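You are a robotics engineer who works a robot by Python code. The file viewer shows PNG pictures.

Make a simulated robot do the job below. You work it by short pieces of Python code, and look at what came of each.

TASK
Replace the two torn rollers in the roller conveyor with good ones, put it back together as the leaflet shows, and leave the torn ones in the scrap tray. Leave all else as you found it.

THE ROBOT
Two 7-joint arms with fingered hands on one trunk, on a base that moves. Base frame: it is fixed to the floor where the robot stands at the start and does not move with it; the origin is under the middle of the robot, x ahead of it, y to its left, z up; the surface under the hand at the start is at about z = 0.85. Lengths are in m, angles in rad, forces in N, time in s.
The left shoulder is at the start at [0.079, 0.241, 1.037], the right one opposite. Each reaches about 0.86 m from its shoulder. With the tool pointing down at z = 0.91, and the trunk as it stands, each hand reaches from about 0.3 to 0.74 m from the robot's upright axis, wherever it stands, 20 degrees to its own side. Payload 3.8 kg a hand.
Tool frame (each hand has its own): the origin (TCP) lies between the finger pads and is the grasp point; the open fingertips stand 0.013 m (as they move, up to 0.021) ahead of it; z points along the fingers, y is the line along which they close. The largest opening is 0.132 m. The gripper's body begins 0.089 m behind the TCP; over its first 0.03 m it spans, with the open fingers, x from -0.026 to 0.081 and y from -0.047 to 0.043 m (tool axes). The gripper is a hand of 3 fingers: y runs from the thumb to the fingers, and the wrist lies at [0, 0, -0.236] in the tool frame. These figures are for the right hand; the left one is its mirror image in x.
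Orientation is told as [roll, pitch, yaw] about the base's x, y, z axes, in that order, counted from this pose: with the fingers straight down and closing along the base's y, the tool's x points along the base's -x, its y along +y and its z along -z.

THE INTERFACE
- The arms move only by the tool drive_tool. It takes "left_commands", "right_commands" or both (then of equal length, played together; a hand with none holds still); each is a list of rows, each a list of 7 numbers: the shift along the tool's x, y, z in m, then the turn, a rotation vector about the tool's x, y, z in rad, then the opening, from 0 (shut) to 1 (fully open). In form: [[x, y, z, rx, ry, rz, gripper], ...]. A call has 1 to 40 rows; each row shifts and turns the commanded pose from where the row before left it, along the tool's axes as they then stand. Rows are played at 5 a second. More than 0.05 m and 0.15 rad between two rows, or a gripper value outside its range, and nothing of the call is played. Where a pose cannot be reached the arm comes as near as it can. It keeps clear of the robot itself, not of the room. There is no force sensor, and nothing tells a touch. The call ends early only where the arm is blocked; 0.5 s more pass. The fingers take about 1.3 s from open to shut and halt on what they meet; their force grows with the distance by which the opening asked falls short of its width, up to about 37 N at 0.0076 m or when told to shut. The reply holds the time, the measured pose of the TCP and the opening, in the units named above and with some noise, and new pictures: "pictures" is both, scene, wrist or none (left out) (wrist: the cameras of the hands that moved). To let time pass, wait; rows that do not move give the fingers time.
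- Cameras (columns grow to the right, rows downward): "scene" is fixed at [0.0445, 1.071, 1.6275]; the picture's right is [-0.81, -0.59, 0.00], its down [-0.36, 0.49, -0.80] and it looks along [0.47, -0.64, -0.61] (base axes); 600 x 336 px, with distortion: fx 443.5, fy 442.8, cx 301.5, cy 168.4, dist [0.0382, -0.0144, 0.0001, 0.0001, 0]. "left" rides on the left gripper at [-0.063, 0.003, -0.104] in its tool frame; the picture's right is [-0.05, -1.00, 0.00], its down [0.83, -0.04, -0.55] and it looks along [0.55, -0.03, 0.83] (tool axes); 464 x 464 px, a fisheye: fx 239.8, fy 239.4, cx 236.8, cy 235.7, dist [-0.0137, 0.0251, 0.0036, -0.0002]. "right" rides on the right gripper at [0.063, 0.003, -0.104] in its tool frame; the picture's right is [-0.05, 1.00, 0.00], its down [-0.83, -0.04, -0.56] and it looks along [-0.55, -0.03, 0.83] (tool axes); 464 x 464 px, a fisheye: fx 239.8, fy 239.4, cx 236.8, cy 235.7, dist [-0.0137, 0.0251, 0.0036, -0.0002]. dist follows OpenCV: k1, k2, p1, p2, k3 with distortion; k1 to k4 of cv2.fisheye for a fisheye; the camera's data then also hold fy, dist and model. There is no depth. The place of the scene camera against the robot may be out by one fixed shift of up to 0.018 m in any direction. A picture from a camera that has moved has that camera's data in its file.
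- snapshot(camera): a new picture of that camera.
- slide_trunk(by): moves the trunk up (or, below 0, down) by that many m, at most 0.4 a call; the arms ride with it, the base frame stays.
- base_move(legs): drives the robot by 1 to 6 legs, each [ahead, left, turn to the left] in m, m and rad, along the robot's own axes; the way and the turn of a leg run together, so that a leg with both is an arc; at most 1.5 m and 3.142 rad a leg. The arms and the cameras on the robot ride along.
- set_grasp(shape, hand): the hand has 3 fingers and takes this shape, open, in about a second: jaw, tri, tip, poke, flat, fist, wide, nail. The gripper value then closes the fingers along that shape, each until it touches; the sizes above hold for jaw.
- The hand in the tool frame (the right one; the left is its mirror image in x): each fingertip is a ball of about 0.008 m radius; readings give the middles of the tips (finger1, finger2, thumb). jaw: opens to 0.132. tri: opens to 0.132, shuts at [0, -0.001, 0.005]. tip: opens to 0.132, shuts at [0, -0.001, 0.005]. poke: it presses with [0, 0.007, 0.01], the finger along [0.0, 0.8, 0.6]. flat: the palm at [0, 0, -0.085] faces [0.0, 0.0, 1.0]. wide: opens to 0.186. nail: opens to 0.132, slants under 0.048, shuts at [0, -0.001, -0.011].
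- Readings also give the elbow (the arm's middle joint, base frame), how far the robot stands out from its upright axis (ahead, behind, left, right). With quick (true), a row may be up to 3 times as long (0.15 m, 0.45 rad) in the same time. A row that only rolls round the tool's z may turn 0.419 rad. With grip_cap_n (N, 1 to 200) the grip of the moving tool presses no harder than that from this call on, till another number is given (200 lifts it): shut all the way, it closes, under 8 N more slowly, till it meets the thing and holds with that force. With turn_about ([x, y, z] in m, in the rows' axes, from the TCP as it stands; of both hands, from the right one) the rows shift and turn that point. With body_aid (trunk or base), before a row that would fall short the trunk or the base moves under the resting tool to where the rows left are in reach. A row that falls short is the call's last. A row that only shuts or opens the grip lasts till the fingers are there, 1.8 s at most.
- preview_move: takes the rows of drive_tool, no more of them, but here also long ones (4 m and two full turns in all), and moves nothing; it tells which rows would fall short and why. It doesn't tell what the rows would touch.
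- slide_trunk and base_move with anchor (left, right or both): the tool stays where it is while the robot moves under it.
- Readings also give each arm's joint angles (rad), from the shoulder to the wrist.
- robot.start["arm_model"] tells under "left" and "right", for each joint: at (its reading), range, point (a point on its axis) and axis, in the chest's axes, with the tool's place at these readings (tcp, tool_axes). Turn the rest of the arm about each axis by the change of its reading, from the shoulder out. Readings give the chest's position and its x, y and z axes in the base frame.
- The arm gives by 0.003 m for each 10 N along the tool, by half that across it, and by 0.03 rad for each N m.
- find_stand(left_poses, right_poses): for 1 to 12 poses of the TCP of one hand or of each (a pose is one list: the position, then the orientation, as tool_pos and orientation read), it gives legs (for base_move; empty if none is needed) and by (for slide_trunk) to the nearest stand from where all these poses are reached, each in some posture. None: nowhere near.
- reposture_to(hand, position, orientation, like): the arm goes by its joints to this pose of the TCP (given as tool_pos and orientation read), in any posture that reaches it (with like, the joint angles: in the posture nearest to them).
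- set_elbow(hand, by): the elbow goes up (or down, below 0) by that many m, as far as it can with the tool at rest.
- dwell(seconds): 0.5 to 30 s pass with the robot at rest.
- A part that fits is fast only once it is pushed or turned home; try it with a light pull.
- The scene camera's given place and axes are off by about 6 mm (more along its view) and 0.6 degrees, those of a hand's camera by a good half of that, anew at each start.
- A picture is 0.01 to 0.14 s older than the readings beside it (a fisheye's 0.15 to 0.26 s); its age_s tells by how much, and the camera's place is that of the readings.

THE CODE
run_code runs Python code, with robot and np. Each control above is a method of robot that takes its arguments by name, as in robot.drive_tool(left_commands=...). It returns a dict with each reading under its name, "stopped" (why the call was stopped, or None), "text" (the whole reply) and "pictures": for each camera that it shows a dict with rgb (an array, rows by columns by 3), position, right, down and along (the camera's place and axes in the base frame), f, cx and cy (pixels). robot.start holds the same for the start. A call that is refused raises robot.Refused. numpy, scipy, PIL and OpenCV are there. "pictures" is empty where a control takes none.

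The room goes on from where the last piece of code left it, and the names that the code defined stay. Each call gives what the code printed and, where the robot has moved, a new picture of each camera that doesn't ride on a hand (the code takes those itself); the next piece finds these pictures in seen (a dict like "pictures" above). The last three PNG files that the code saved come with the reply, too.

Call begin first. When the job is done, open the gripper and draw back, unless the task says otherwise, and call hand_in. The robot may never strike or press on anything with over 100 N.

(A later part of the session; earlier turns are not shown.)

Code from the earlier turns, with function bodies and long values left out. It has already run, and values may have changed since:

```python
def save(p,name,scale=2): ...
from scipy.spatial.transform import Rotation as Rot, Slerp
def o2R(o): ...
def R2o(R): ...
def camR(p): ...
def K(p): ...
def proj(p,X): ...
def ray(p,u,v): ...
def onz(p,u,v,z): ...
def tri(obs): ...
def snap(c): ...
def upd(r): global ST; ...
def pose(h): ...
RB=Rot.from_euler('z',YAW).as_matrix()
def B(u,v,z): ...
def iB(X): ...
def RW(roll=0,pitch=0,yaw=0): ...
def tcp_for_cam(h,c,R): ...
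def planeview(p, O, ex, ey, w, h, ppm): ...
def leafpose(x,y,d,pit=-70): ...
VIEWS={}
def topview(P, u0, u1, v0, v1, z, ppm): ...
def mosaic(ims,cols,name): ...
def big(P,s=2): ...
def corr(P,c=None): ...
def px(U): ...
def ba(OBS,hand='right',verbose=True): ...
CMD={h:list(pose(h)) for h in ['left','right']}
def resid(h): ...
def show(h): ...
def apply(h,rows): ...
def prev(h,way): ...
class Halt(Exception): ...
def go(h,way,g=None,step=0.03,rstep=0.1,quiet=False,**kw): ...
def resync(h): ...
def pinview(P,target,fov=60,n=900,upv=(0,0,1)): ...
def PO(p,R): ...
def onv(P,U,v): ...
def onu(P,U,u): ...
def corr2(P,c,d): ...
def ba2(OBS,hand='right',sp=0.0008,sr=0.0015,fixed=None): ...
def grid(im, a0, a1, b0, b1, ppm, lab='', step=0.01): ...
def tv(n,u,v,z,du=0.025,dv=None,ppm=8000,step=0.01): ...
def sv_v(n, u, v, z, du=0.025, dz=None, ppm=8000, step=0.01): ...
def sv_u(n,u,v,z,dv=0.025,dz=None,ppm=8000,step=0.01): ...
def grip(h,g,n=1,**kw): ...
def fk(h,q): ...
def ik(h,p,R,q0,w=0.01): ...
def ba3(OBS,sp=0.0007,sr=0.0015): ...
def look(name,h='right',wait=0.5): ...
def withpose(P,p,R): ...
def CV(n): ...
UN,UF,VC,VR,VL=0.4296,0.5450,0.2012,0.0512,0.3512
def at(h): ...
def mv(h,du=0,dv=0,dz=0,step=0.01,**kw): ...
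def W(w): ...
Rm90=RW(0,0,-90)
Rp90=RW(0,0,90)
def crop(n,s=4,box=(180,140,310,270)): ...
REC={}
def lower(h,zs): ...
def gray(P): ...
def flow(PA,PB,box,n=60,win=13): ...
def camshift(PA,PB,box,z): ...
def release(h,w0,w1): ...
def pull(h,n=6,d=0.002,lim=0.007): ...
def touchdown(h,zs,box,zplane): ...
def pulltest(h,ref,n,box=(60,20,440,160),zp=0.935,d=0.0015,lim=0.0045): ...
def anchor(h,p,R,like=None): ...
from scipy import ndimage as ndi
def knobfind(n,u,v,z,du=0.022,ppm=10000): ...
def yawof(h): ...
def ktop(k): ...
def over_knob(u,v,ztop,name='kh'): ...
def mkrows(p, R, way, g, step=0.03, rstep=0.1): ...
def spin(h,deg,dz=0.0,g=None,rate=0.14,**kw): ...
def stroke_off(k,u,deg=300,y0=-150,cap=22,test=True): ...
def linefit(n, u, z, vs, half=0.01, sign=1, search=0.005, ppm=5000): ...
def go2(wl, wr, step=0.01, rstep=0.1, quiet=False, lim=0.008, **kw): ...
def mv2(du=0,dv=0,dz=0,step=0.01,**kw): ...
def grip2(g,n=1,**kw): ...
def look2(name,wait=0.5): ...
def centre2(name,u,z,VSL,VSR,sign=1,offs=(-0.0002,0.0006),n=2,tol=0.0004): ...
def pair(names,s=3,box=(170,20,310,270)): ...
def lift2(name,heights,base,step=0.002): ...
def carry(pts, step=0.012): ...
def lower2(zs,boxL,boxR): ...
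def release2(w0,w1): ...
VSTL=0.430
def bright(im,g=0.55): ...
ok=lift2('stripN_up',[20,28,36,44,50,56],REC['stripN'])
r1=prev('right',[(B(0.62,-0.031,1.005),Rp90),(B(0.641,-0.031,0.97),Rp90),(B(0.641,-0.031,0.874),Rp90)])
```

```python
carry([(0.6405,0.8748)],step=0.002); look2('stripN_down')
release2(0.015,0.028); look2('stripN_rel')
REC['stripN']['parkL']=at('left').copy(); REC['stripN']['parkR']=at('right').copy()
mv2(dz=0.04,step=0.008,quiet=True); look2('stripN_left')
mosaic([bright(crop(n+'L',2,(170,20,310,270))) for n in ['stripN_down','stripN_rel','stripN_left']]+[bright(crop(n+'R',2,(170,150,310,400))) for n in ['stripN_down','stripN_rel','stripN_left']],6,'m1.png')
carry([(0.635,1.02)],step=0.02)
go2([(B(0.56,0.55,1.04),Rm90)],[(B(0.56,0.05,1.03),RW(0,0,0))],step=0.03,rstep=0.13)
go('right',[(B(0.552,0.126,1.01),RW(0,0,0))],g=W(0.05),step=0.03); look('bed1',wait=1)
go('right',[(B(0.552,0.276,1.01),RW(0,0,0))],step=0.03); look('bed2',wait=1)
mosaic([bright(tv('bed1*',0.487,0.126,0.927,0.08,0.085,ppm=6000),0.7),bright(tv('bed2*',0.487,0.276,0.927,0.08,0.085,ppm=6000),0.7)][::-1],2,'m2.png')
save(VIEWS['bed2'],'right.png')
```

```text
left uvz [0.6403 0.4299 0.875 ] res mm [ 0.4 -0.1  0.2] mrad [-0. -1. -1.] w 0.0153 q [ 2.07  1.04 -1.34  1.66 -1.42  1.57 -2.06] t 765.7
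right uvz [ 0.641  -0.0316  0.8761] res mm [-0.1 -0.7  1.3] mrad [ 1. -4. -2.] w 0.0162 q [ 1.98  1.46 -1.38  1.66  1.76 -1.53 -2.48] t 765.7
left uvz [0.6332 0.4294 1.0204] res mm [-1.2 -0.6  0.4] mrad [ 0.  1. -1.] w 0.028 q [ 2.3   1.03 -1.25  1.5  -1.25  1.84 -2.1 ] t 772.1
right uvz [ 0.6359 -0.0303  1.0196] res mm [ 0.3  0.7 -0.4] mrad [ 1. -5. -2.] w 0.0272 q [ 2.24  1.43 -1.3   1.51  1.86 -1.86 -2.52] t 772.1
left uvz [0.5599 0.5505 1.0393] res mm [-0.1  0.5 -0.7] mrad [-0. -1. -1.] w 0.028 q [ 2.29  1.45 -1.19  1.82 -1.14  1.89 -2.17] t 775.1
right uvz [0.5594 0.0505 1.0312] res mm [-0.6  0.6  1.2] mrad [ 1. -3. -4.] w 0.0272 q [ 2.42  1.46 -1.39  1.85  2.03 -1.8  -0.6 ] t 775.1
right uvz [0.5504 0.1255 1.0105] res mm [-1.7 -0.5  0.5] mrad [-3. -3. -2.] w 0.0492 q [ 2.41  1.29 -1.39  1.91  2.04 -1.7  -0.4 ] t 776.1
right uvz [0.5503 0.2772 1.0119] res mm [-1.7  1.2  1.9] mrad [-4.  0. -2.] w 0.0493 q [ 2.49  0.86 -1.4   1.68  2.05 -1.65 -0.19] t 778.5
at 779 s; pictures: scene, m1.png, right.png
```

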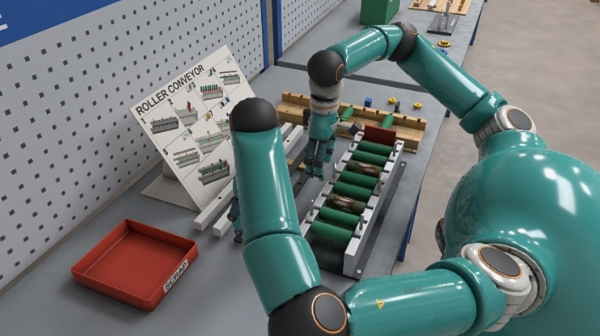

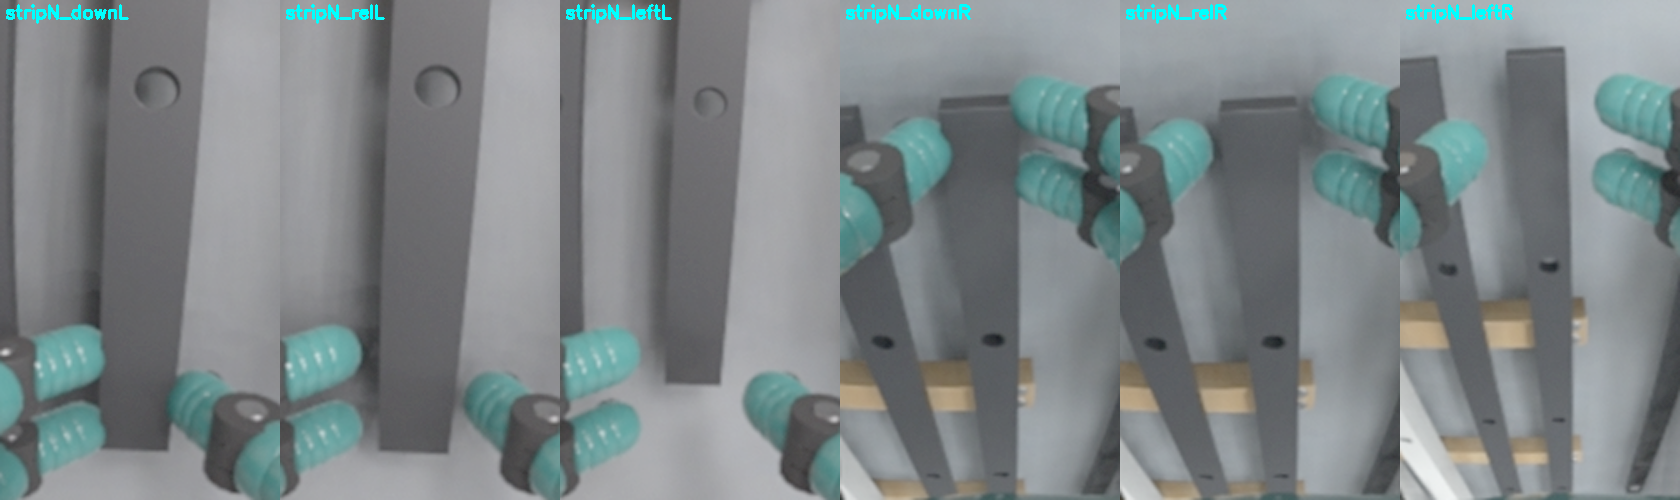

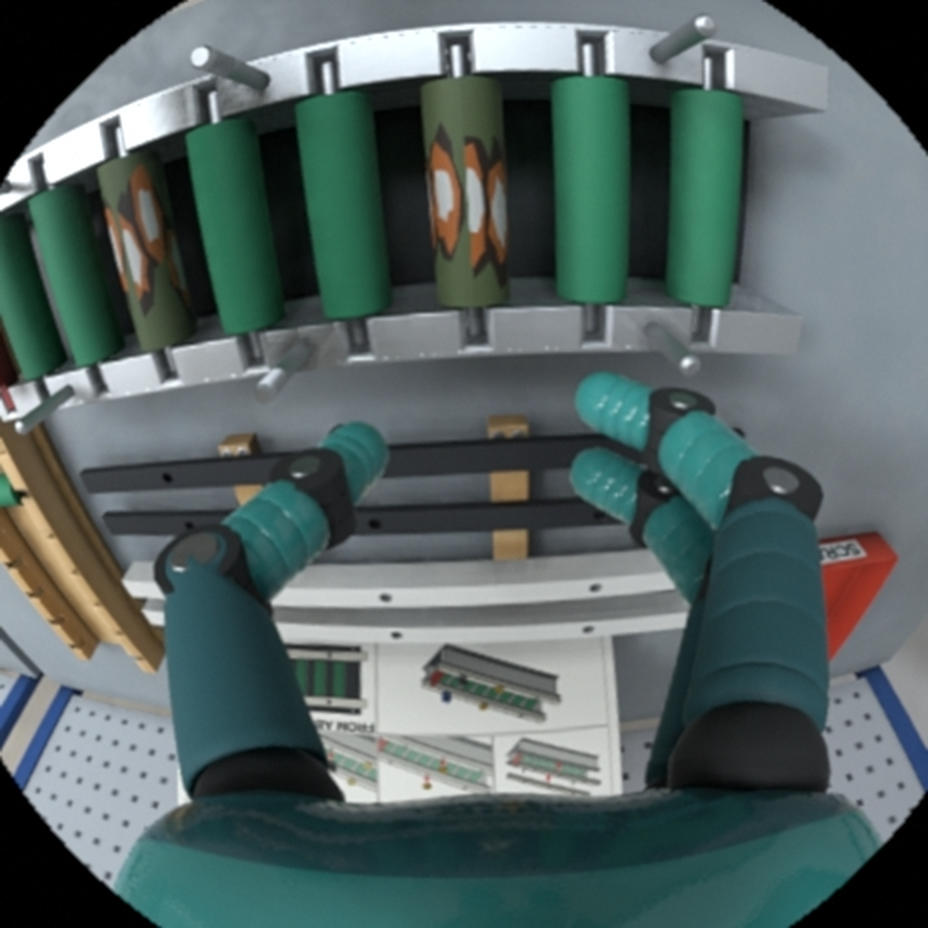

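```python
mosaic([bright(tv('bed2*',0.487,0.276,0.927,0.08,0.07,ppm=6500),0.8),bright(tv('bed1*',0.487,0.126,0.927,0.08,0.07,ppm=6500),0.8)],2,'bed.png')
mosaic([tv('r1',0.56,-0.177,0.888,0.11,0.075,ppm=5000),tv('r2',0.56,-0.177,0.888,0.11,0.075,ppm=5000)],2,'rack.png')
```

```text
at 779 s; pictures: bed.png, rack.png
```

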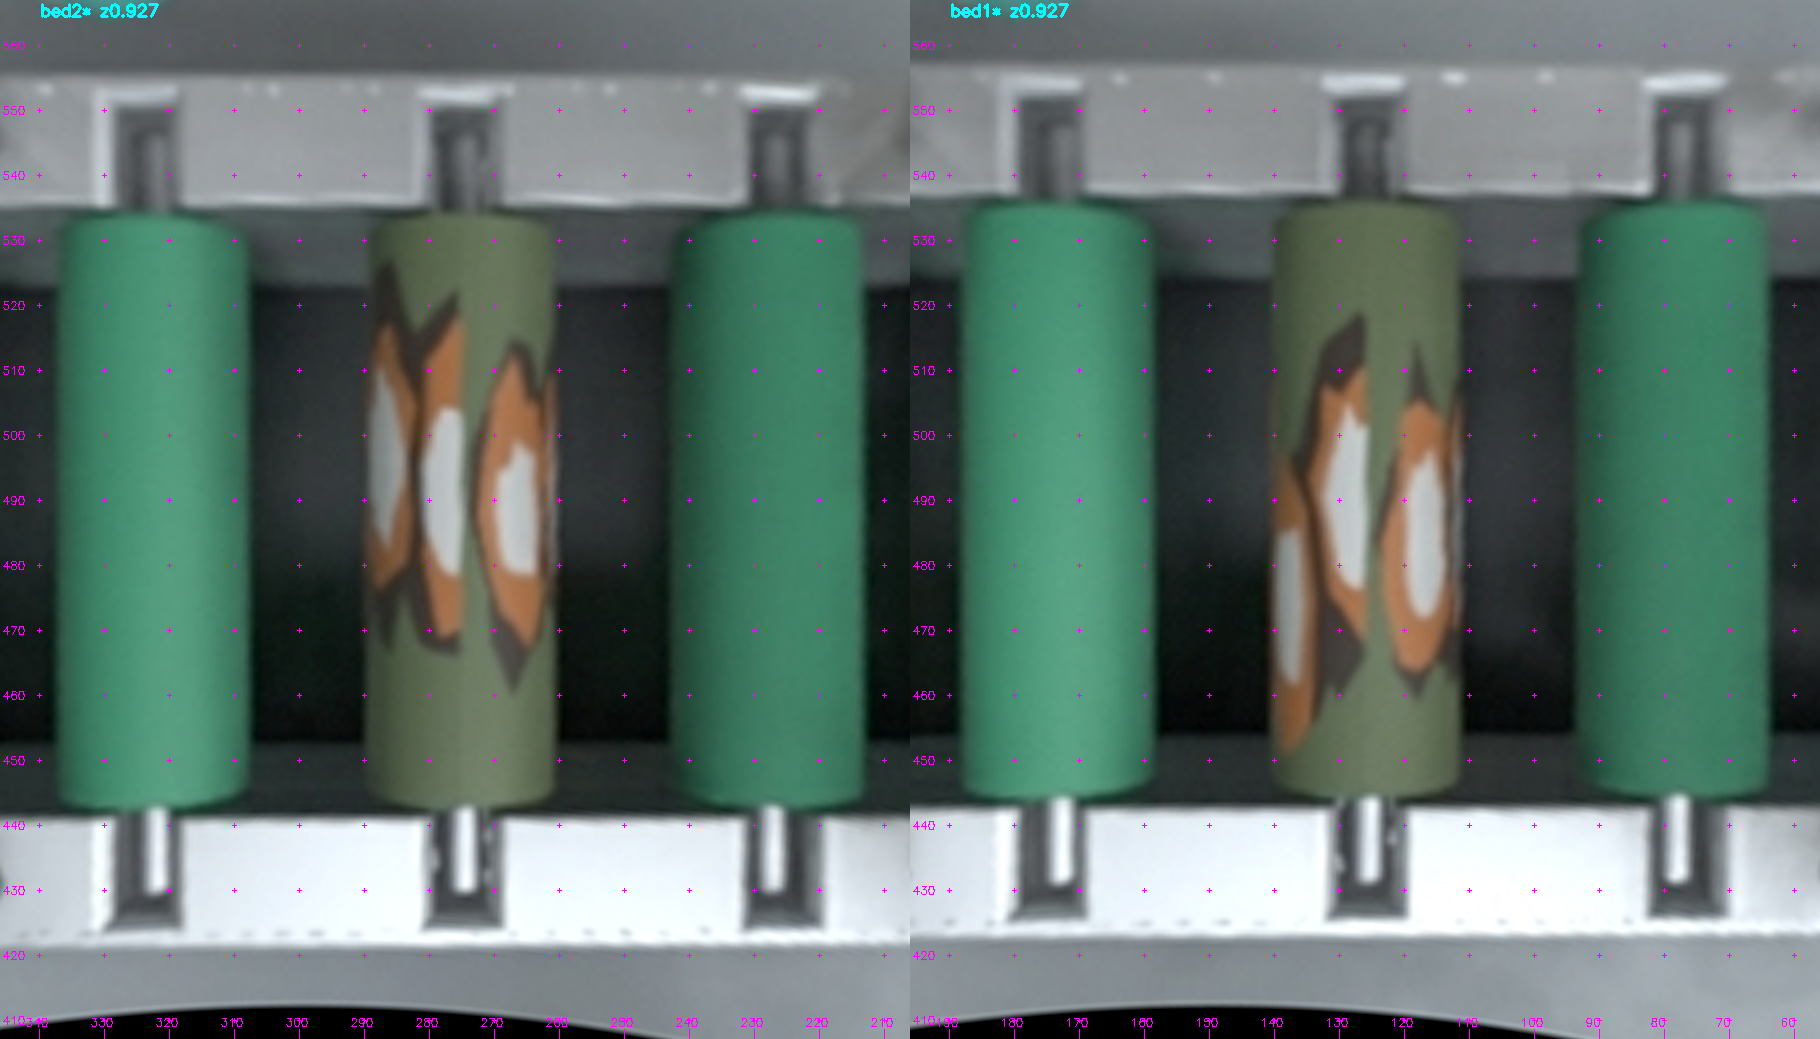

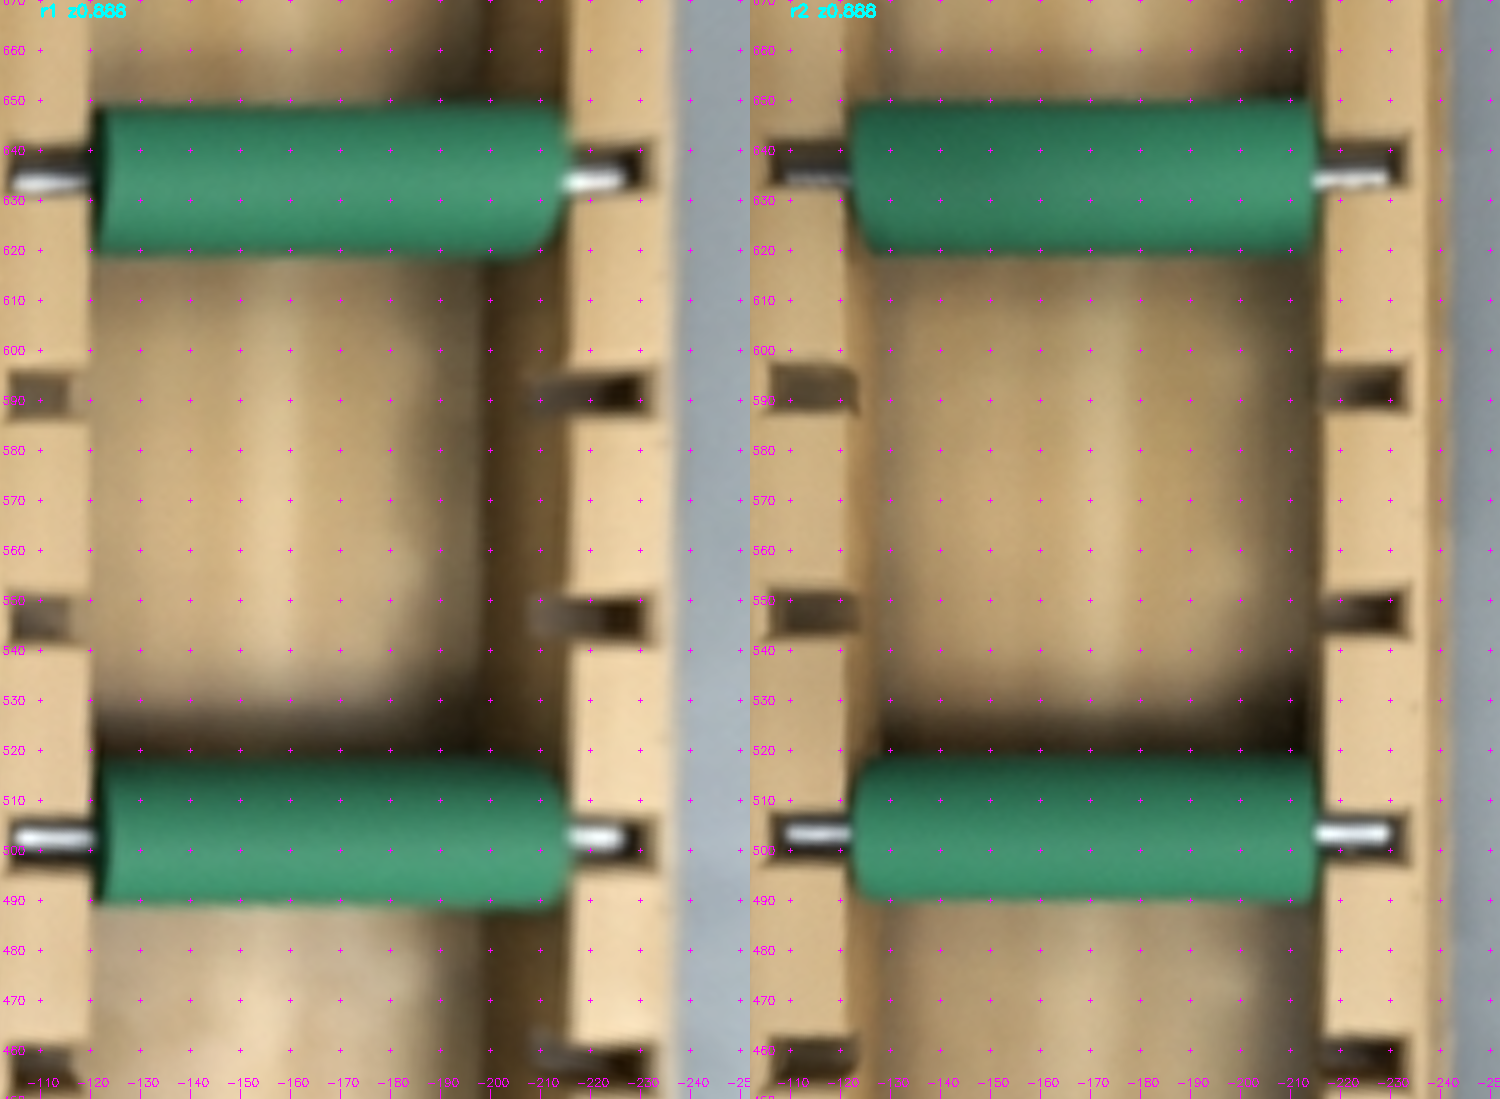

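```python
go('right',[(B(0.54,-0.05,1.03),RW(0,0,-45)),(B(0.5035,-0.168,1.0),Rm90)],step=0.035,rstep=0.13)
def RT(tilt,yaw): return RB@Rot.from_euler('y',-np.radians(tilt)).as_matrix()@o2R([0,0,np.radians(yaw)])
wl=[(B(0.62,0.57,1.04),RW(0,0,0)),(B(0.70,0.575,1.02),RT(10,90)),(B(0.82,0.575,0.97),RT(22,90))]
prev('left',wl+[(B(0.895,0.575,0.92),RT(27,90)),(B(0.895,0.575,0.872),RT(27,90)),(B(0.85,0.575,0.872),RT(17,90))])
go('left',wl,step=0.03,rstep=0.13); look('tray','left',1)
save(VIEWS['tray'],'left.png')
mosaic([tv('tray',0.865,0.575,0.889,0.13,0.11,ppm=4000,step=0.02),tv('tray',0.865,0.575,0.854,0.13,0.11,ppm=4000,step=0.02)],2,'tray.png')
```

```text
right uvz [ 0.5036 -0.1675  1.0013] res mm [0.1 0.5 1.3] mrad [ 0. -1.  1.] w 0.0493 q [ 2.33  1.99 -1.46  1.83  1.9  -1.86  0.38] t 783.4
every row is in reach
left uvz [0.819  0.5751 0.9705] res mm [-1.   0.2  0.5] mrad [1. 4. 1.] w 0.028 q [ 2.23  1.12 -1.49  1.12 -1.5   1.35  0.5 ] t 790.0
at 791 s; pictures: scene, left.png, tray.png
```

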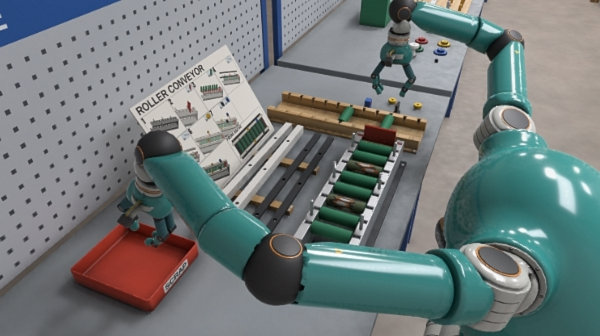

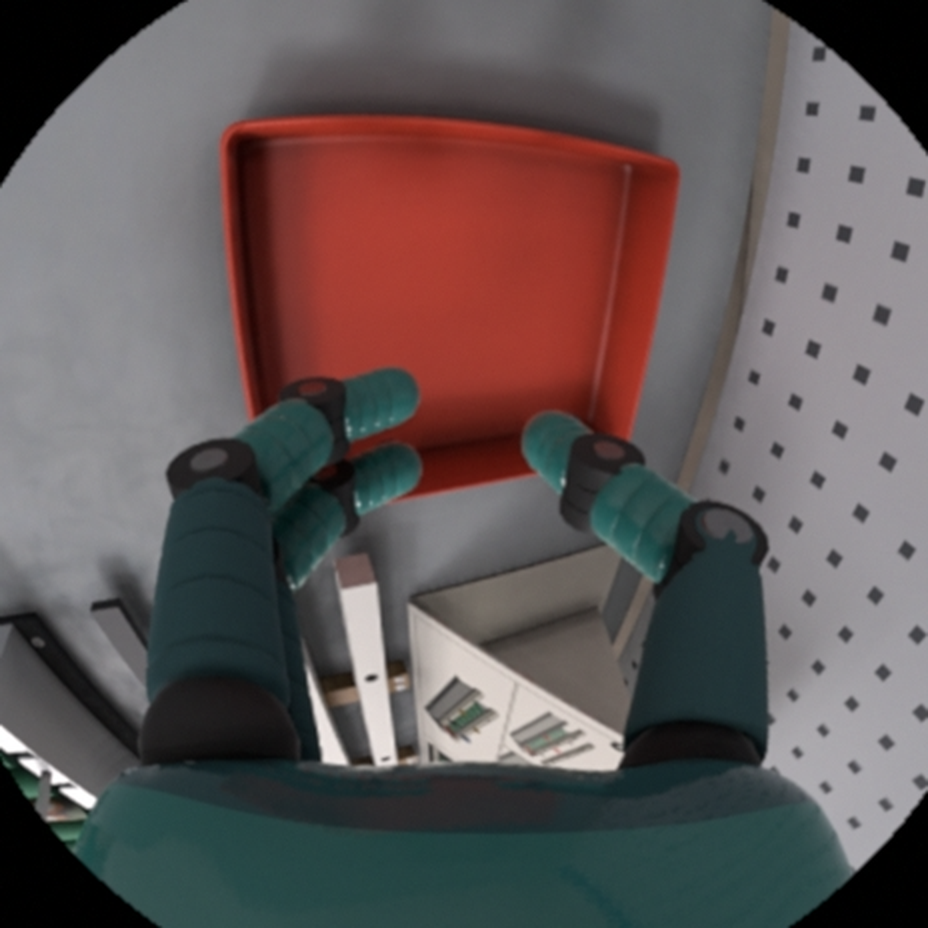

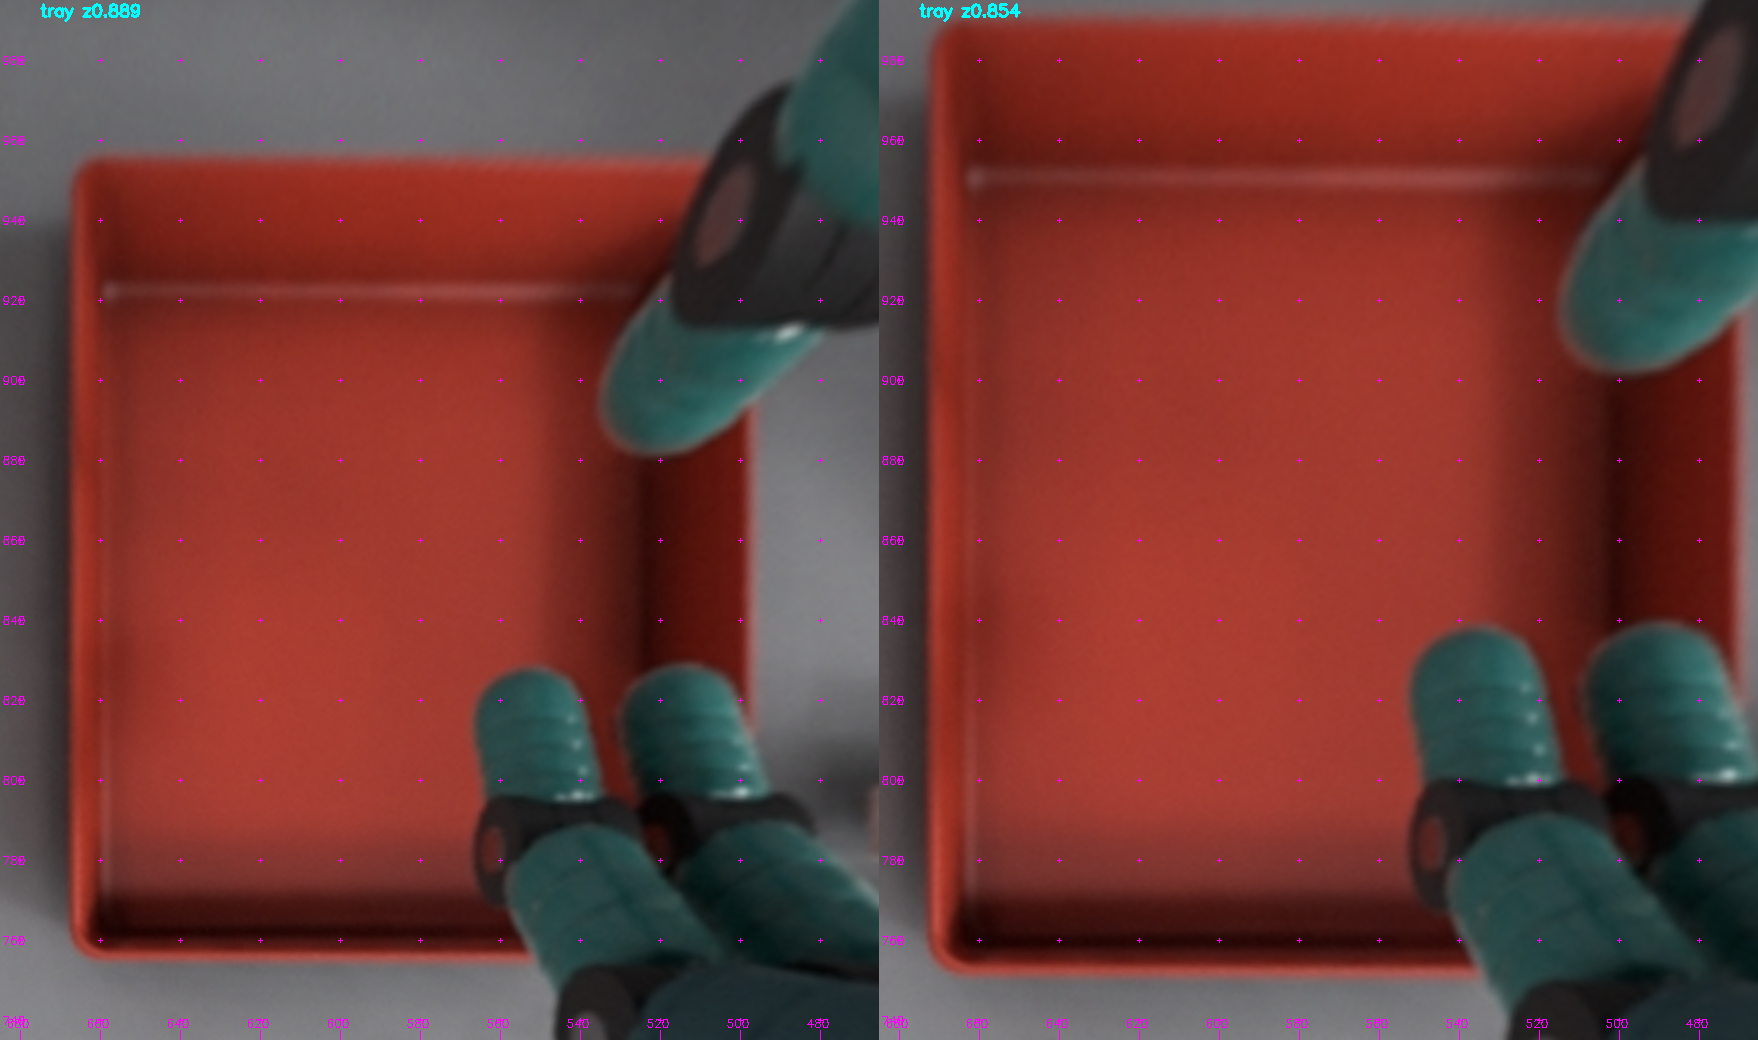

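```python
R00=RW(0,0,0); UC=0.4873
go('left',[(B(0.70,0.575,1.03),RT(10,90)),(B(0.56,0.45,1.04),RW(0,0,30)),(B(UC,0.276,1.02),R00)],g=W(0.035),step=0.035,rstep=0.13)
go('left',[(B(UC,0.276,0.952),R00)],step=0.01); look('t','left',1)
def rollerfit(n,u,v,z,axis='u',offs=(-0.03,0.03),ppm=5000,half=0.015):
    # centre of a roller (colour against a dark or wooden ground), across its axis
    P=CV(n); out=[]
    for o_ in offs:
        if axis=='u': im=topview(P,u+o_-0.004,u+o_+0.004,v-0.024,v+0.024,z,ppm).astype(float).mean(0)[::-1]; c0=v
        else: im=topview(P,u-0.024,u+0.024,v+o_-0.004,v+o_+0.004,z,ppm).astype(float).mean(1)[::-1]; c0=u
        s=c0-0.024+(np.arange(len(im))+.5)/ppm
        f=np.log(im[:,1]+12) if axis=='u' else (im[:,1]-im[:,0])/(im.sum(1)+20)
        g=np.gradient(ndi.gaussian_filter1d(f,2)); e=[]
        for c,sg in ((c0-half,1),(c0+half,-1)):
            k=np.where(abs(s-c)<0.005)[0]; e.append(s[k[np.argmax(sg*g[k])]])
        out.append(((e[0]+e[1])/2,e[1]-e[0]))
    print(n,'roller',np.round(out,4).tolist()); return np.array(out)[:,0]
rollerfit('t*',UC,0.276,0.9185,offs=(-0.036,0.036))
mosaic([tv('t*',UC,0.276,0.9185,0.06,0.05,ppm=8000),tv('t*',UC,0.276,0.9475,0.06,0.05,ppm=8000)],2,'m1.png'); save(VIEWS['t'],'left.png')
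```

```text
left uvz [0.4864 0.2748 1.0201] res mm [-0.9 -1.2  0.1] mrad [ 4. -4. -5.] w 0.0352 q [ 2.5   0.77 -1.28  1.79 -1.07  1.67  0.04] t 795.2
left uvz [0.4867 0.2756 0.9526] res mm [-0.6 -0.4  0.6] mrad [ 0. -1. -3.] w 0.0352 q [ 2.4   0.76 -1.35  1.9  -1.18  1.55  0.09] t 796.9
t* roller [[0.2771, 0.0308], [0.2749, 0.0252]]
at 798 s; pictures: scene, m1.png, left.png
```

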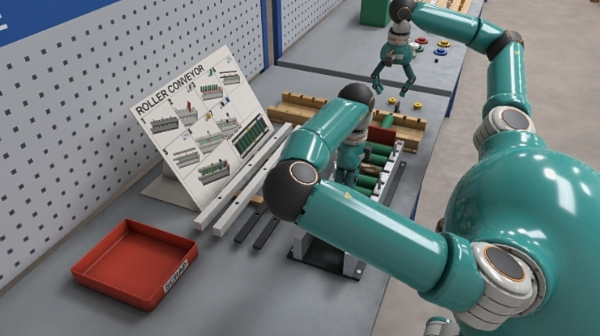

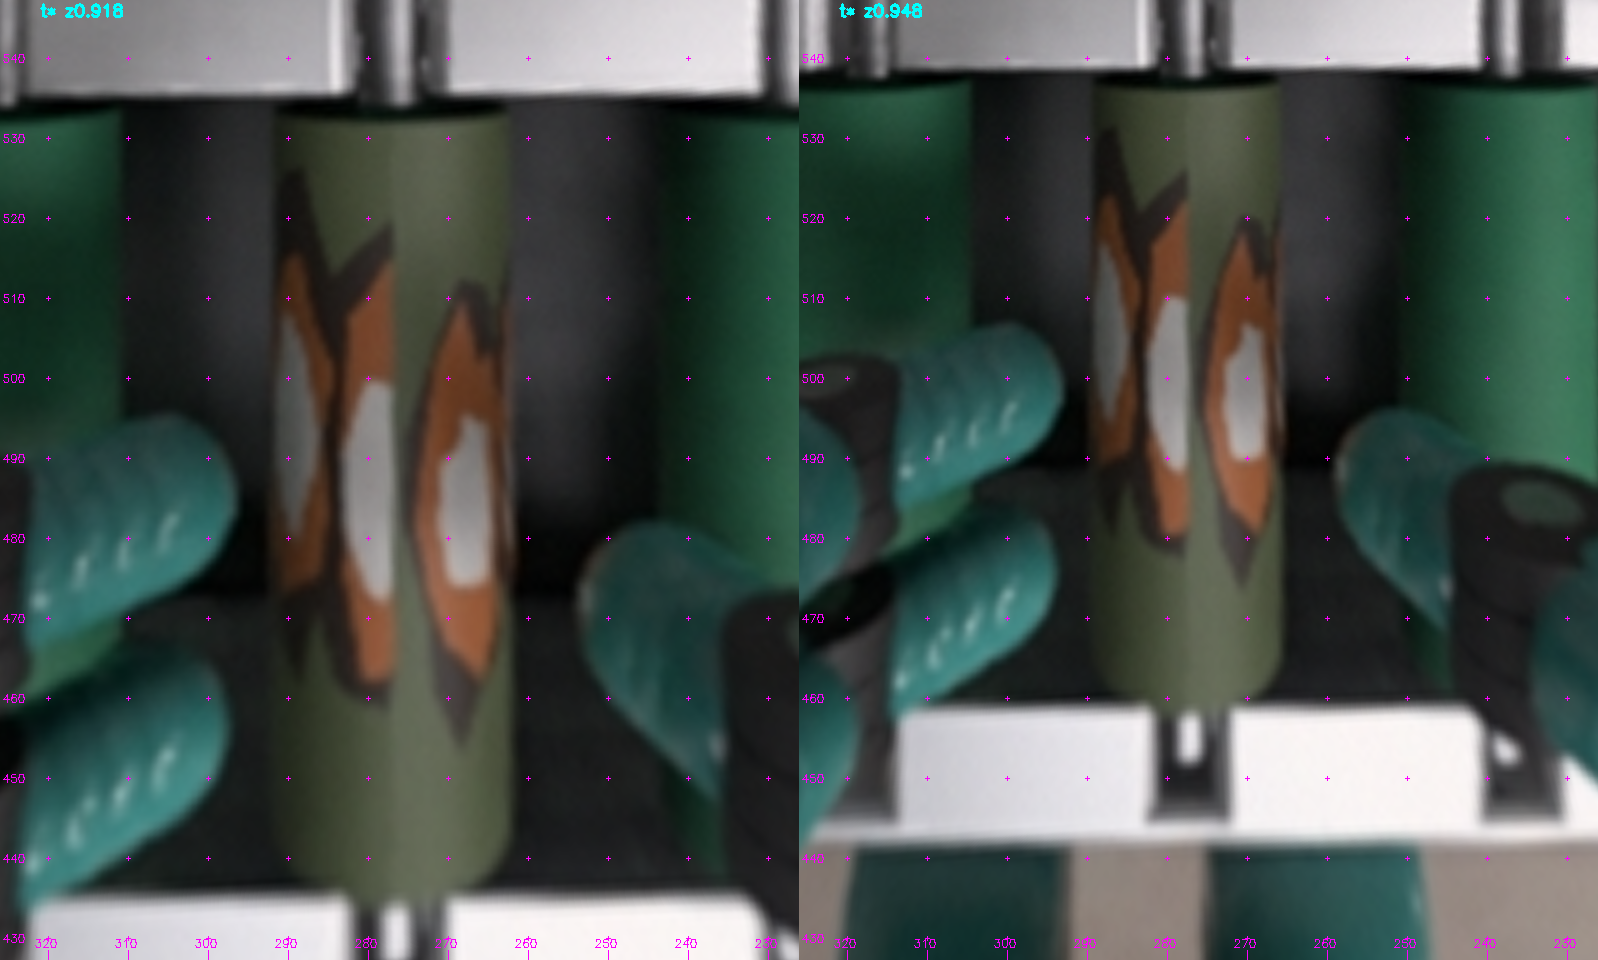

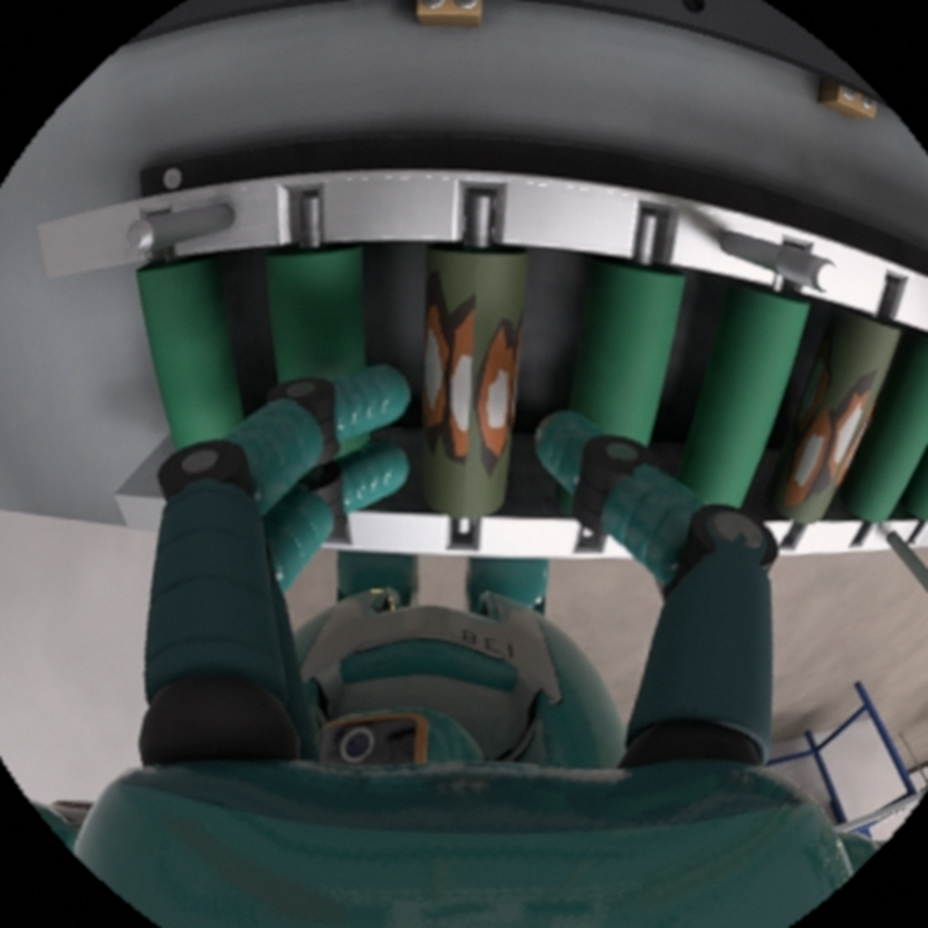

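```python
grip('left',W(0.0335))
go('left',[(B(UC,0.2769,0.945),R00),(B(UC,0.2769,0.9255),R00)],step=0.003); look('t0','left')
grip('left',0,grip_cap_n=10); look('t1','left')
mv('left',dz=0.02,step=0.003); look('t2','left')
mosaic([crop(n,3,(140,80,340,290)) for n in ['t0','t1','t2']],3,'m1.png')
```

```text
left g 0.254 w 0.0351 tips [[-11.8, 24.8, 5.6], [11.7, 25.3, 5.2], [0.6, -26.2, 3.8]]
left uvz [0.4857 0.2767 0.9261] res mm [-1.6 -0.2  0.6] mrad [ 2. -1. -3.] w 0.0338 q [ 2.36  0.76 -1.38  1.94 -1.23  1.51  0.11] t 800.8
left g 0 w 0.0243 tips [[-12.0, 18.8, 4.5], [12.0, 18.6, 4.7], [-0.2, -21.1, 4.2]]
left uvz [0.4881 0.2776 0.9452] res mm [ 0.8  0.7 -0.3] mrad [ 0. -1. -3.] w 0.0243 q [ 2.4   0.77 -1.37  1.91 -1.18  1.53  0.09] t 804.7
at 805 s; pictures: scene, m1.png
```

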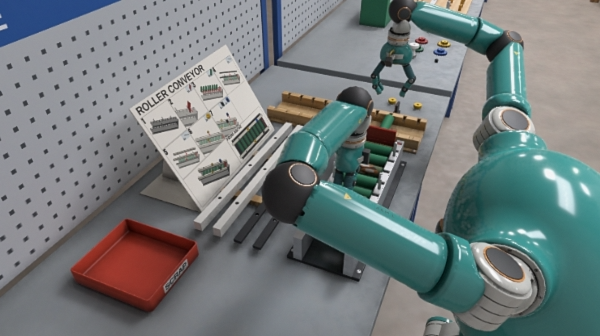

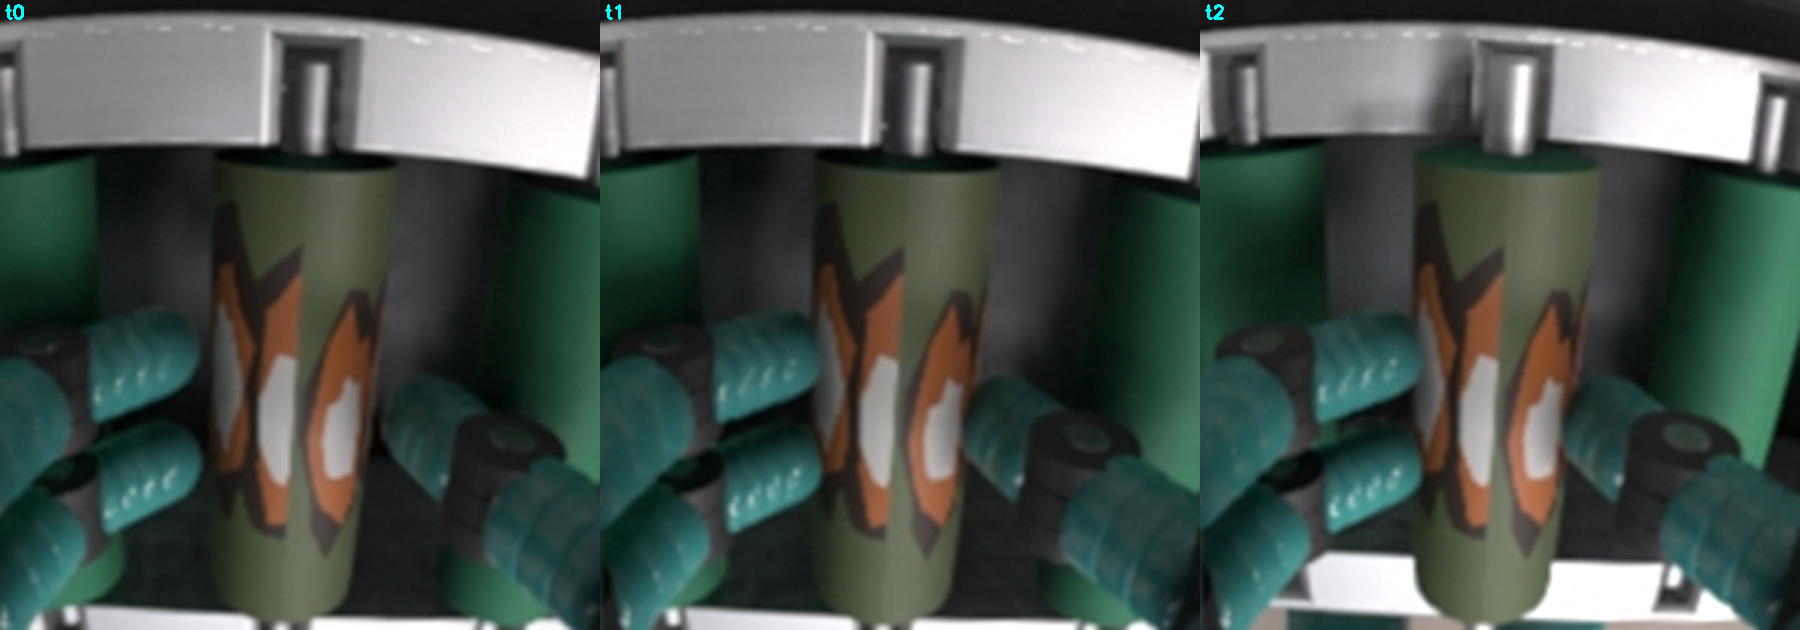

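```python
go('left',[(B(UC,0.2769,1.025),R00)],step=0.012,quiet=True)
Rt=RT(22,90)
go('left',[(B(0.56,0.45,1.03),RW(0,0,30)),(B(0.70,0.58,1.0),RT(10,90)),(B(0.86,0.582,0.94),Rt)],step=0.025,rstep=0.1)
go('left',[(B(0.8724,0.582,0.90),Rt),(B(0.8724,0.582,0.878),Rt)],step=0.006); look('t0','left')
save(VIEWS['t0'],'left.png')
```

```text
left uvz [0.8614 0.5821 0.9404] res mm [1.4 0.1 0.4] mrad [ 5.  3. -1.] w 0.0232 q [ 2.18  0.97 -1.49  0.84 -1.48  1.3   0.35] t 812.7
left uvz [0.8714 0.5818 0.8795] res mm [-1.  -0.2  1.5] mrad [-1. -2. -2.] w 0.0228 q [ 2.08  0.93 -1.49  0.8  -1.5   1.19  0.34] t 815.2
at 816 s; pictures: scene, left.png
```

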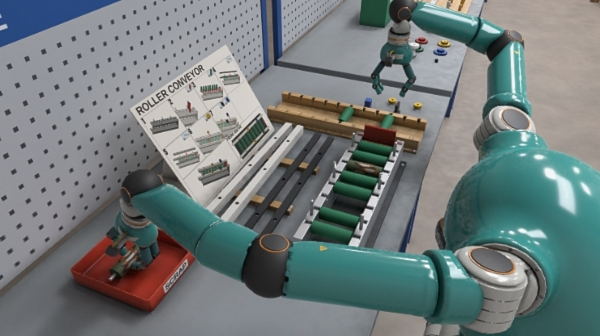

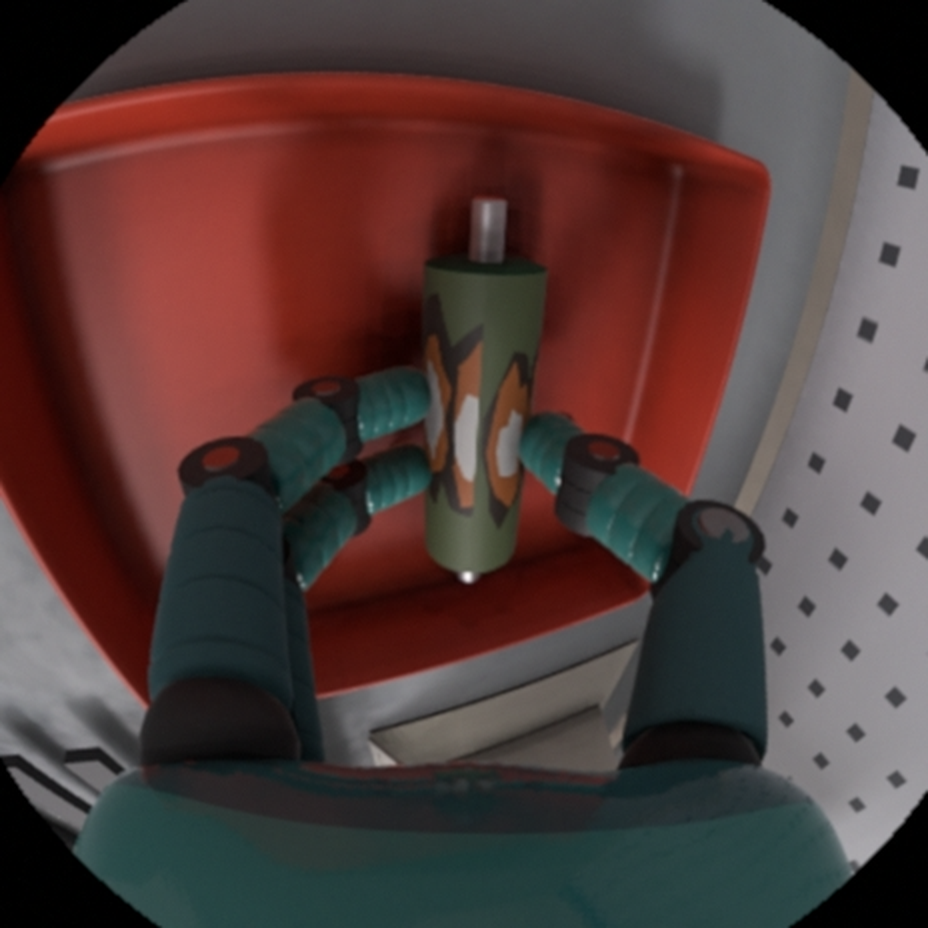

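```python
mv('left',dz=-0.0015,step=0.002)
release('left',0.024,0.038); upd(robot.dwell(seconds=0.7))
go('left',[(CMD['left'][0]-0.04*CMD['left'][1][:,2],None),(B(0.83,0.582,0.97),Rt)],step=0.01); look('t1','left',1)
save(VIEWS['t1'],'left.png')
go('left',[(B(0.70,0.575,1.03),RT(10,90)),(B(0.56,0.40,1.04),RW(0,0,30)),(B(UC,0.126,1.02),R00)],g=W(0.0335),step=0.035,rstep=0.13)
go('left',[(B(UC,0.126,0.952),R00)],step=0.01); look('t','left',1)
rollerfit('t*',UC,0.126,0.9185,offs=(-0.04,0.04))
mosaic([tv('t*',UC,0.126,0.9185,0.06,0.05,ppm=8000),tv('t*',UC,0.126,0.9475,0.06,0.05,ppm=8000)],2,'m1.png')
```

```text
left uvz [0.8713 0.5816 0.8792] res mm [-1.1 -0.4  2.8] mrad [-1. -2. -2.] w 0.0228 q [ 2.08  0.93 -1.49  0.8  -1.5   1.19  0.35] t 816.0
w 0.0383
left uvz [0.83   0.5835 0.9681] res mm [-0.   1.5 -1.9] mrad [-1. -1. -2.] w 0.0377 q [ 2.25  1.1  -1.53  1.05 -1.47  1.33  0.46] t 821.3
left uvz [0.4879 0.1267 1.0187] res mm [ 0.6  0.7 -1.3] mrad [ 6.  3. -7.] w 0.0338 q [ 2.57  0.3  -1.3   1.26 -1.13  1.7  -0.01] t 827.3
left uvz [0.488  0.1265 0.9511] res mm [ 0.6  0.5 -0.9] mrad [ 4.  1. -5.] w 0.0338 q [ 2.48  0.3  -1.38  1.39 -1.18  1.56  0.05] t 829.2
t* roller [[0.1256, 0.0302], [0.124, 0.0266]]
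at 830 s; pictures: scene, left.png, m1.png
```

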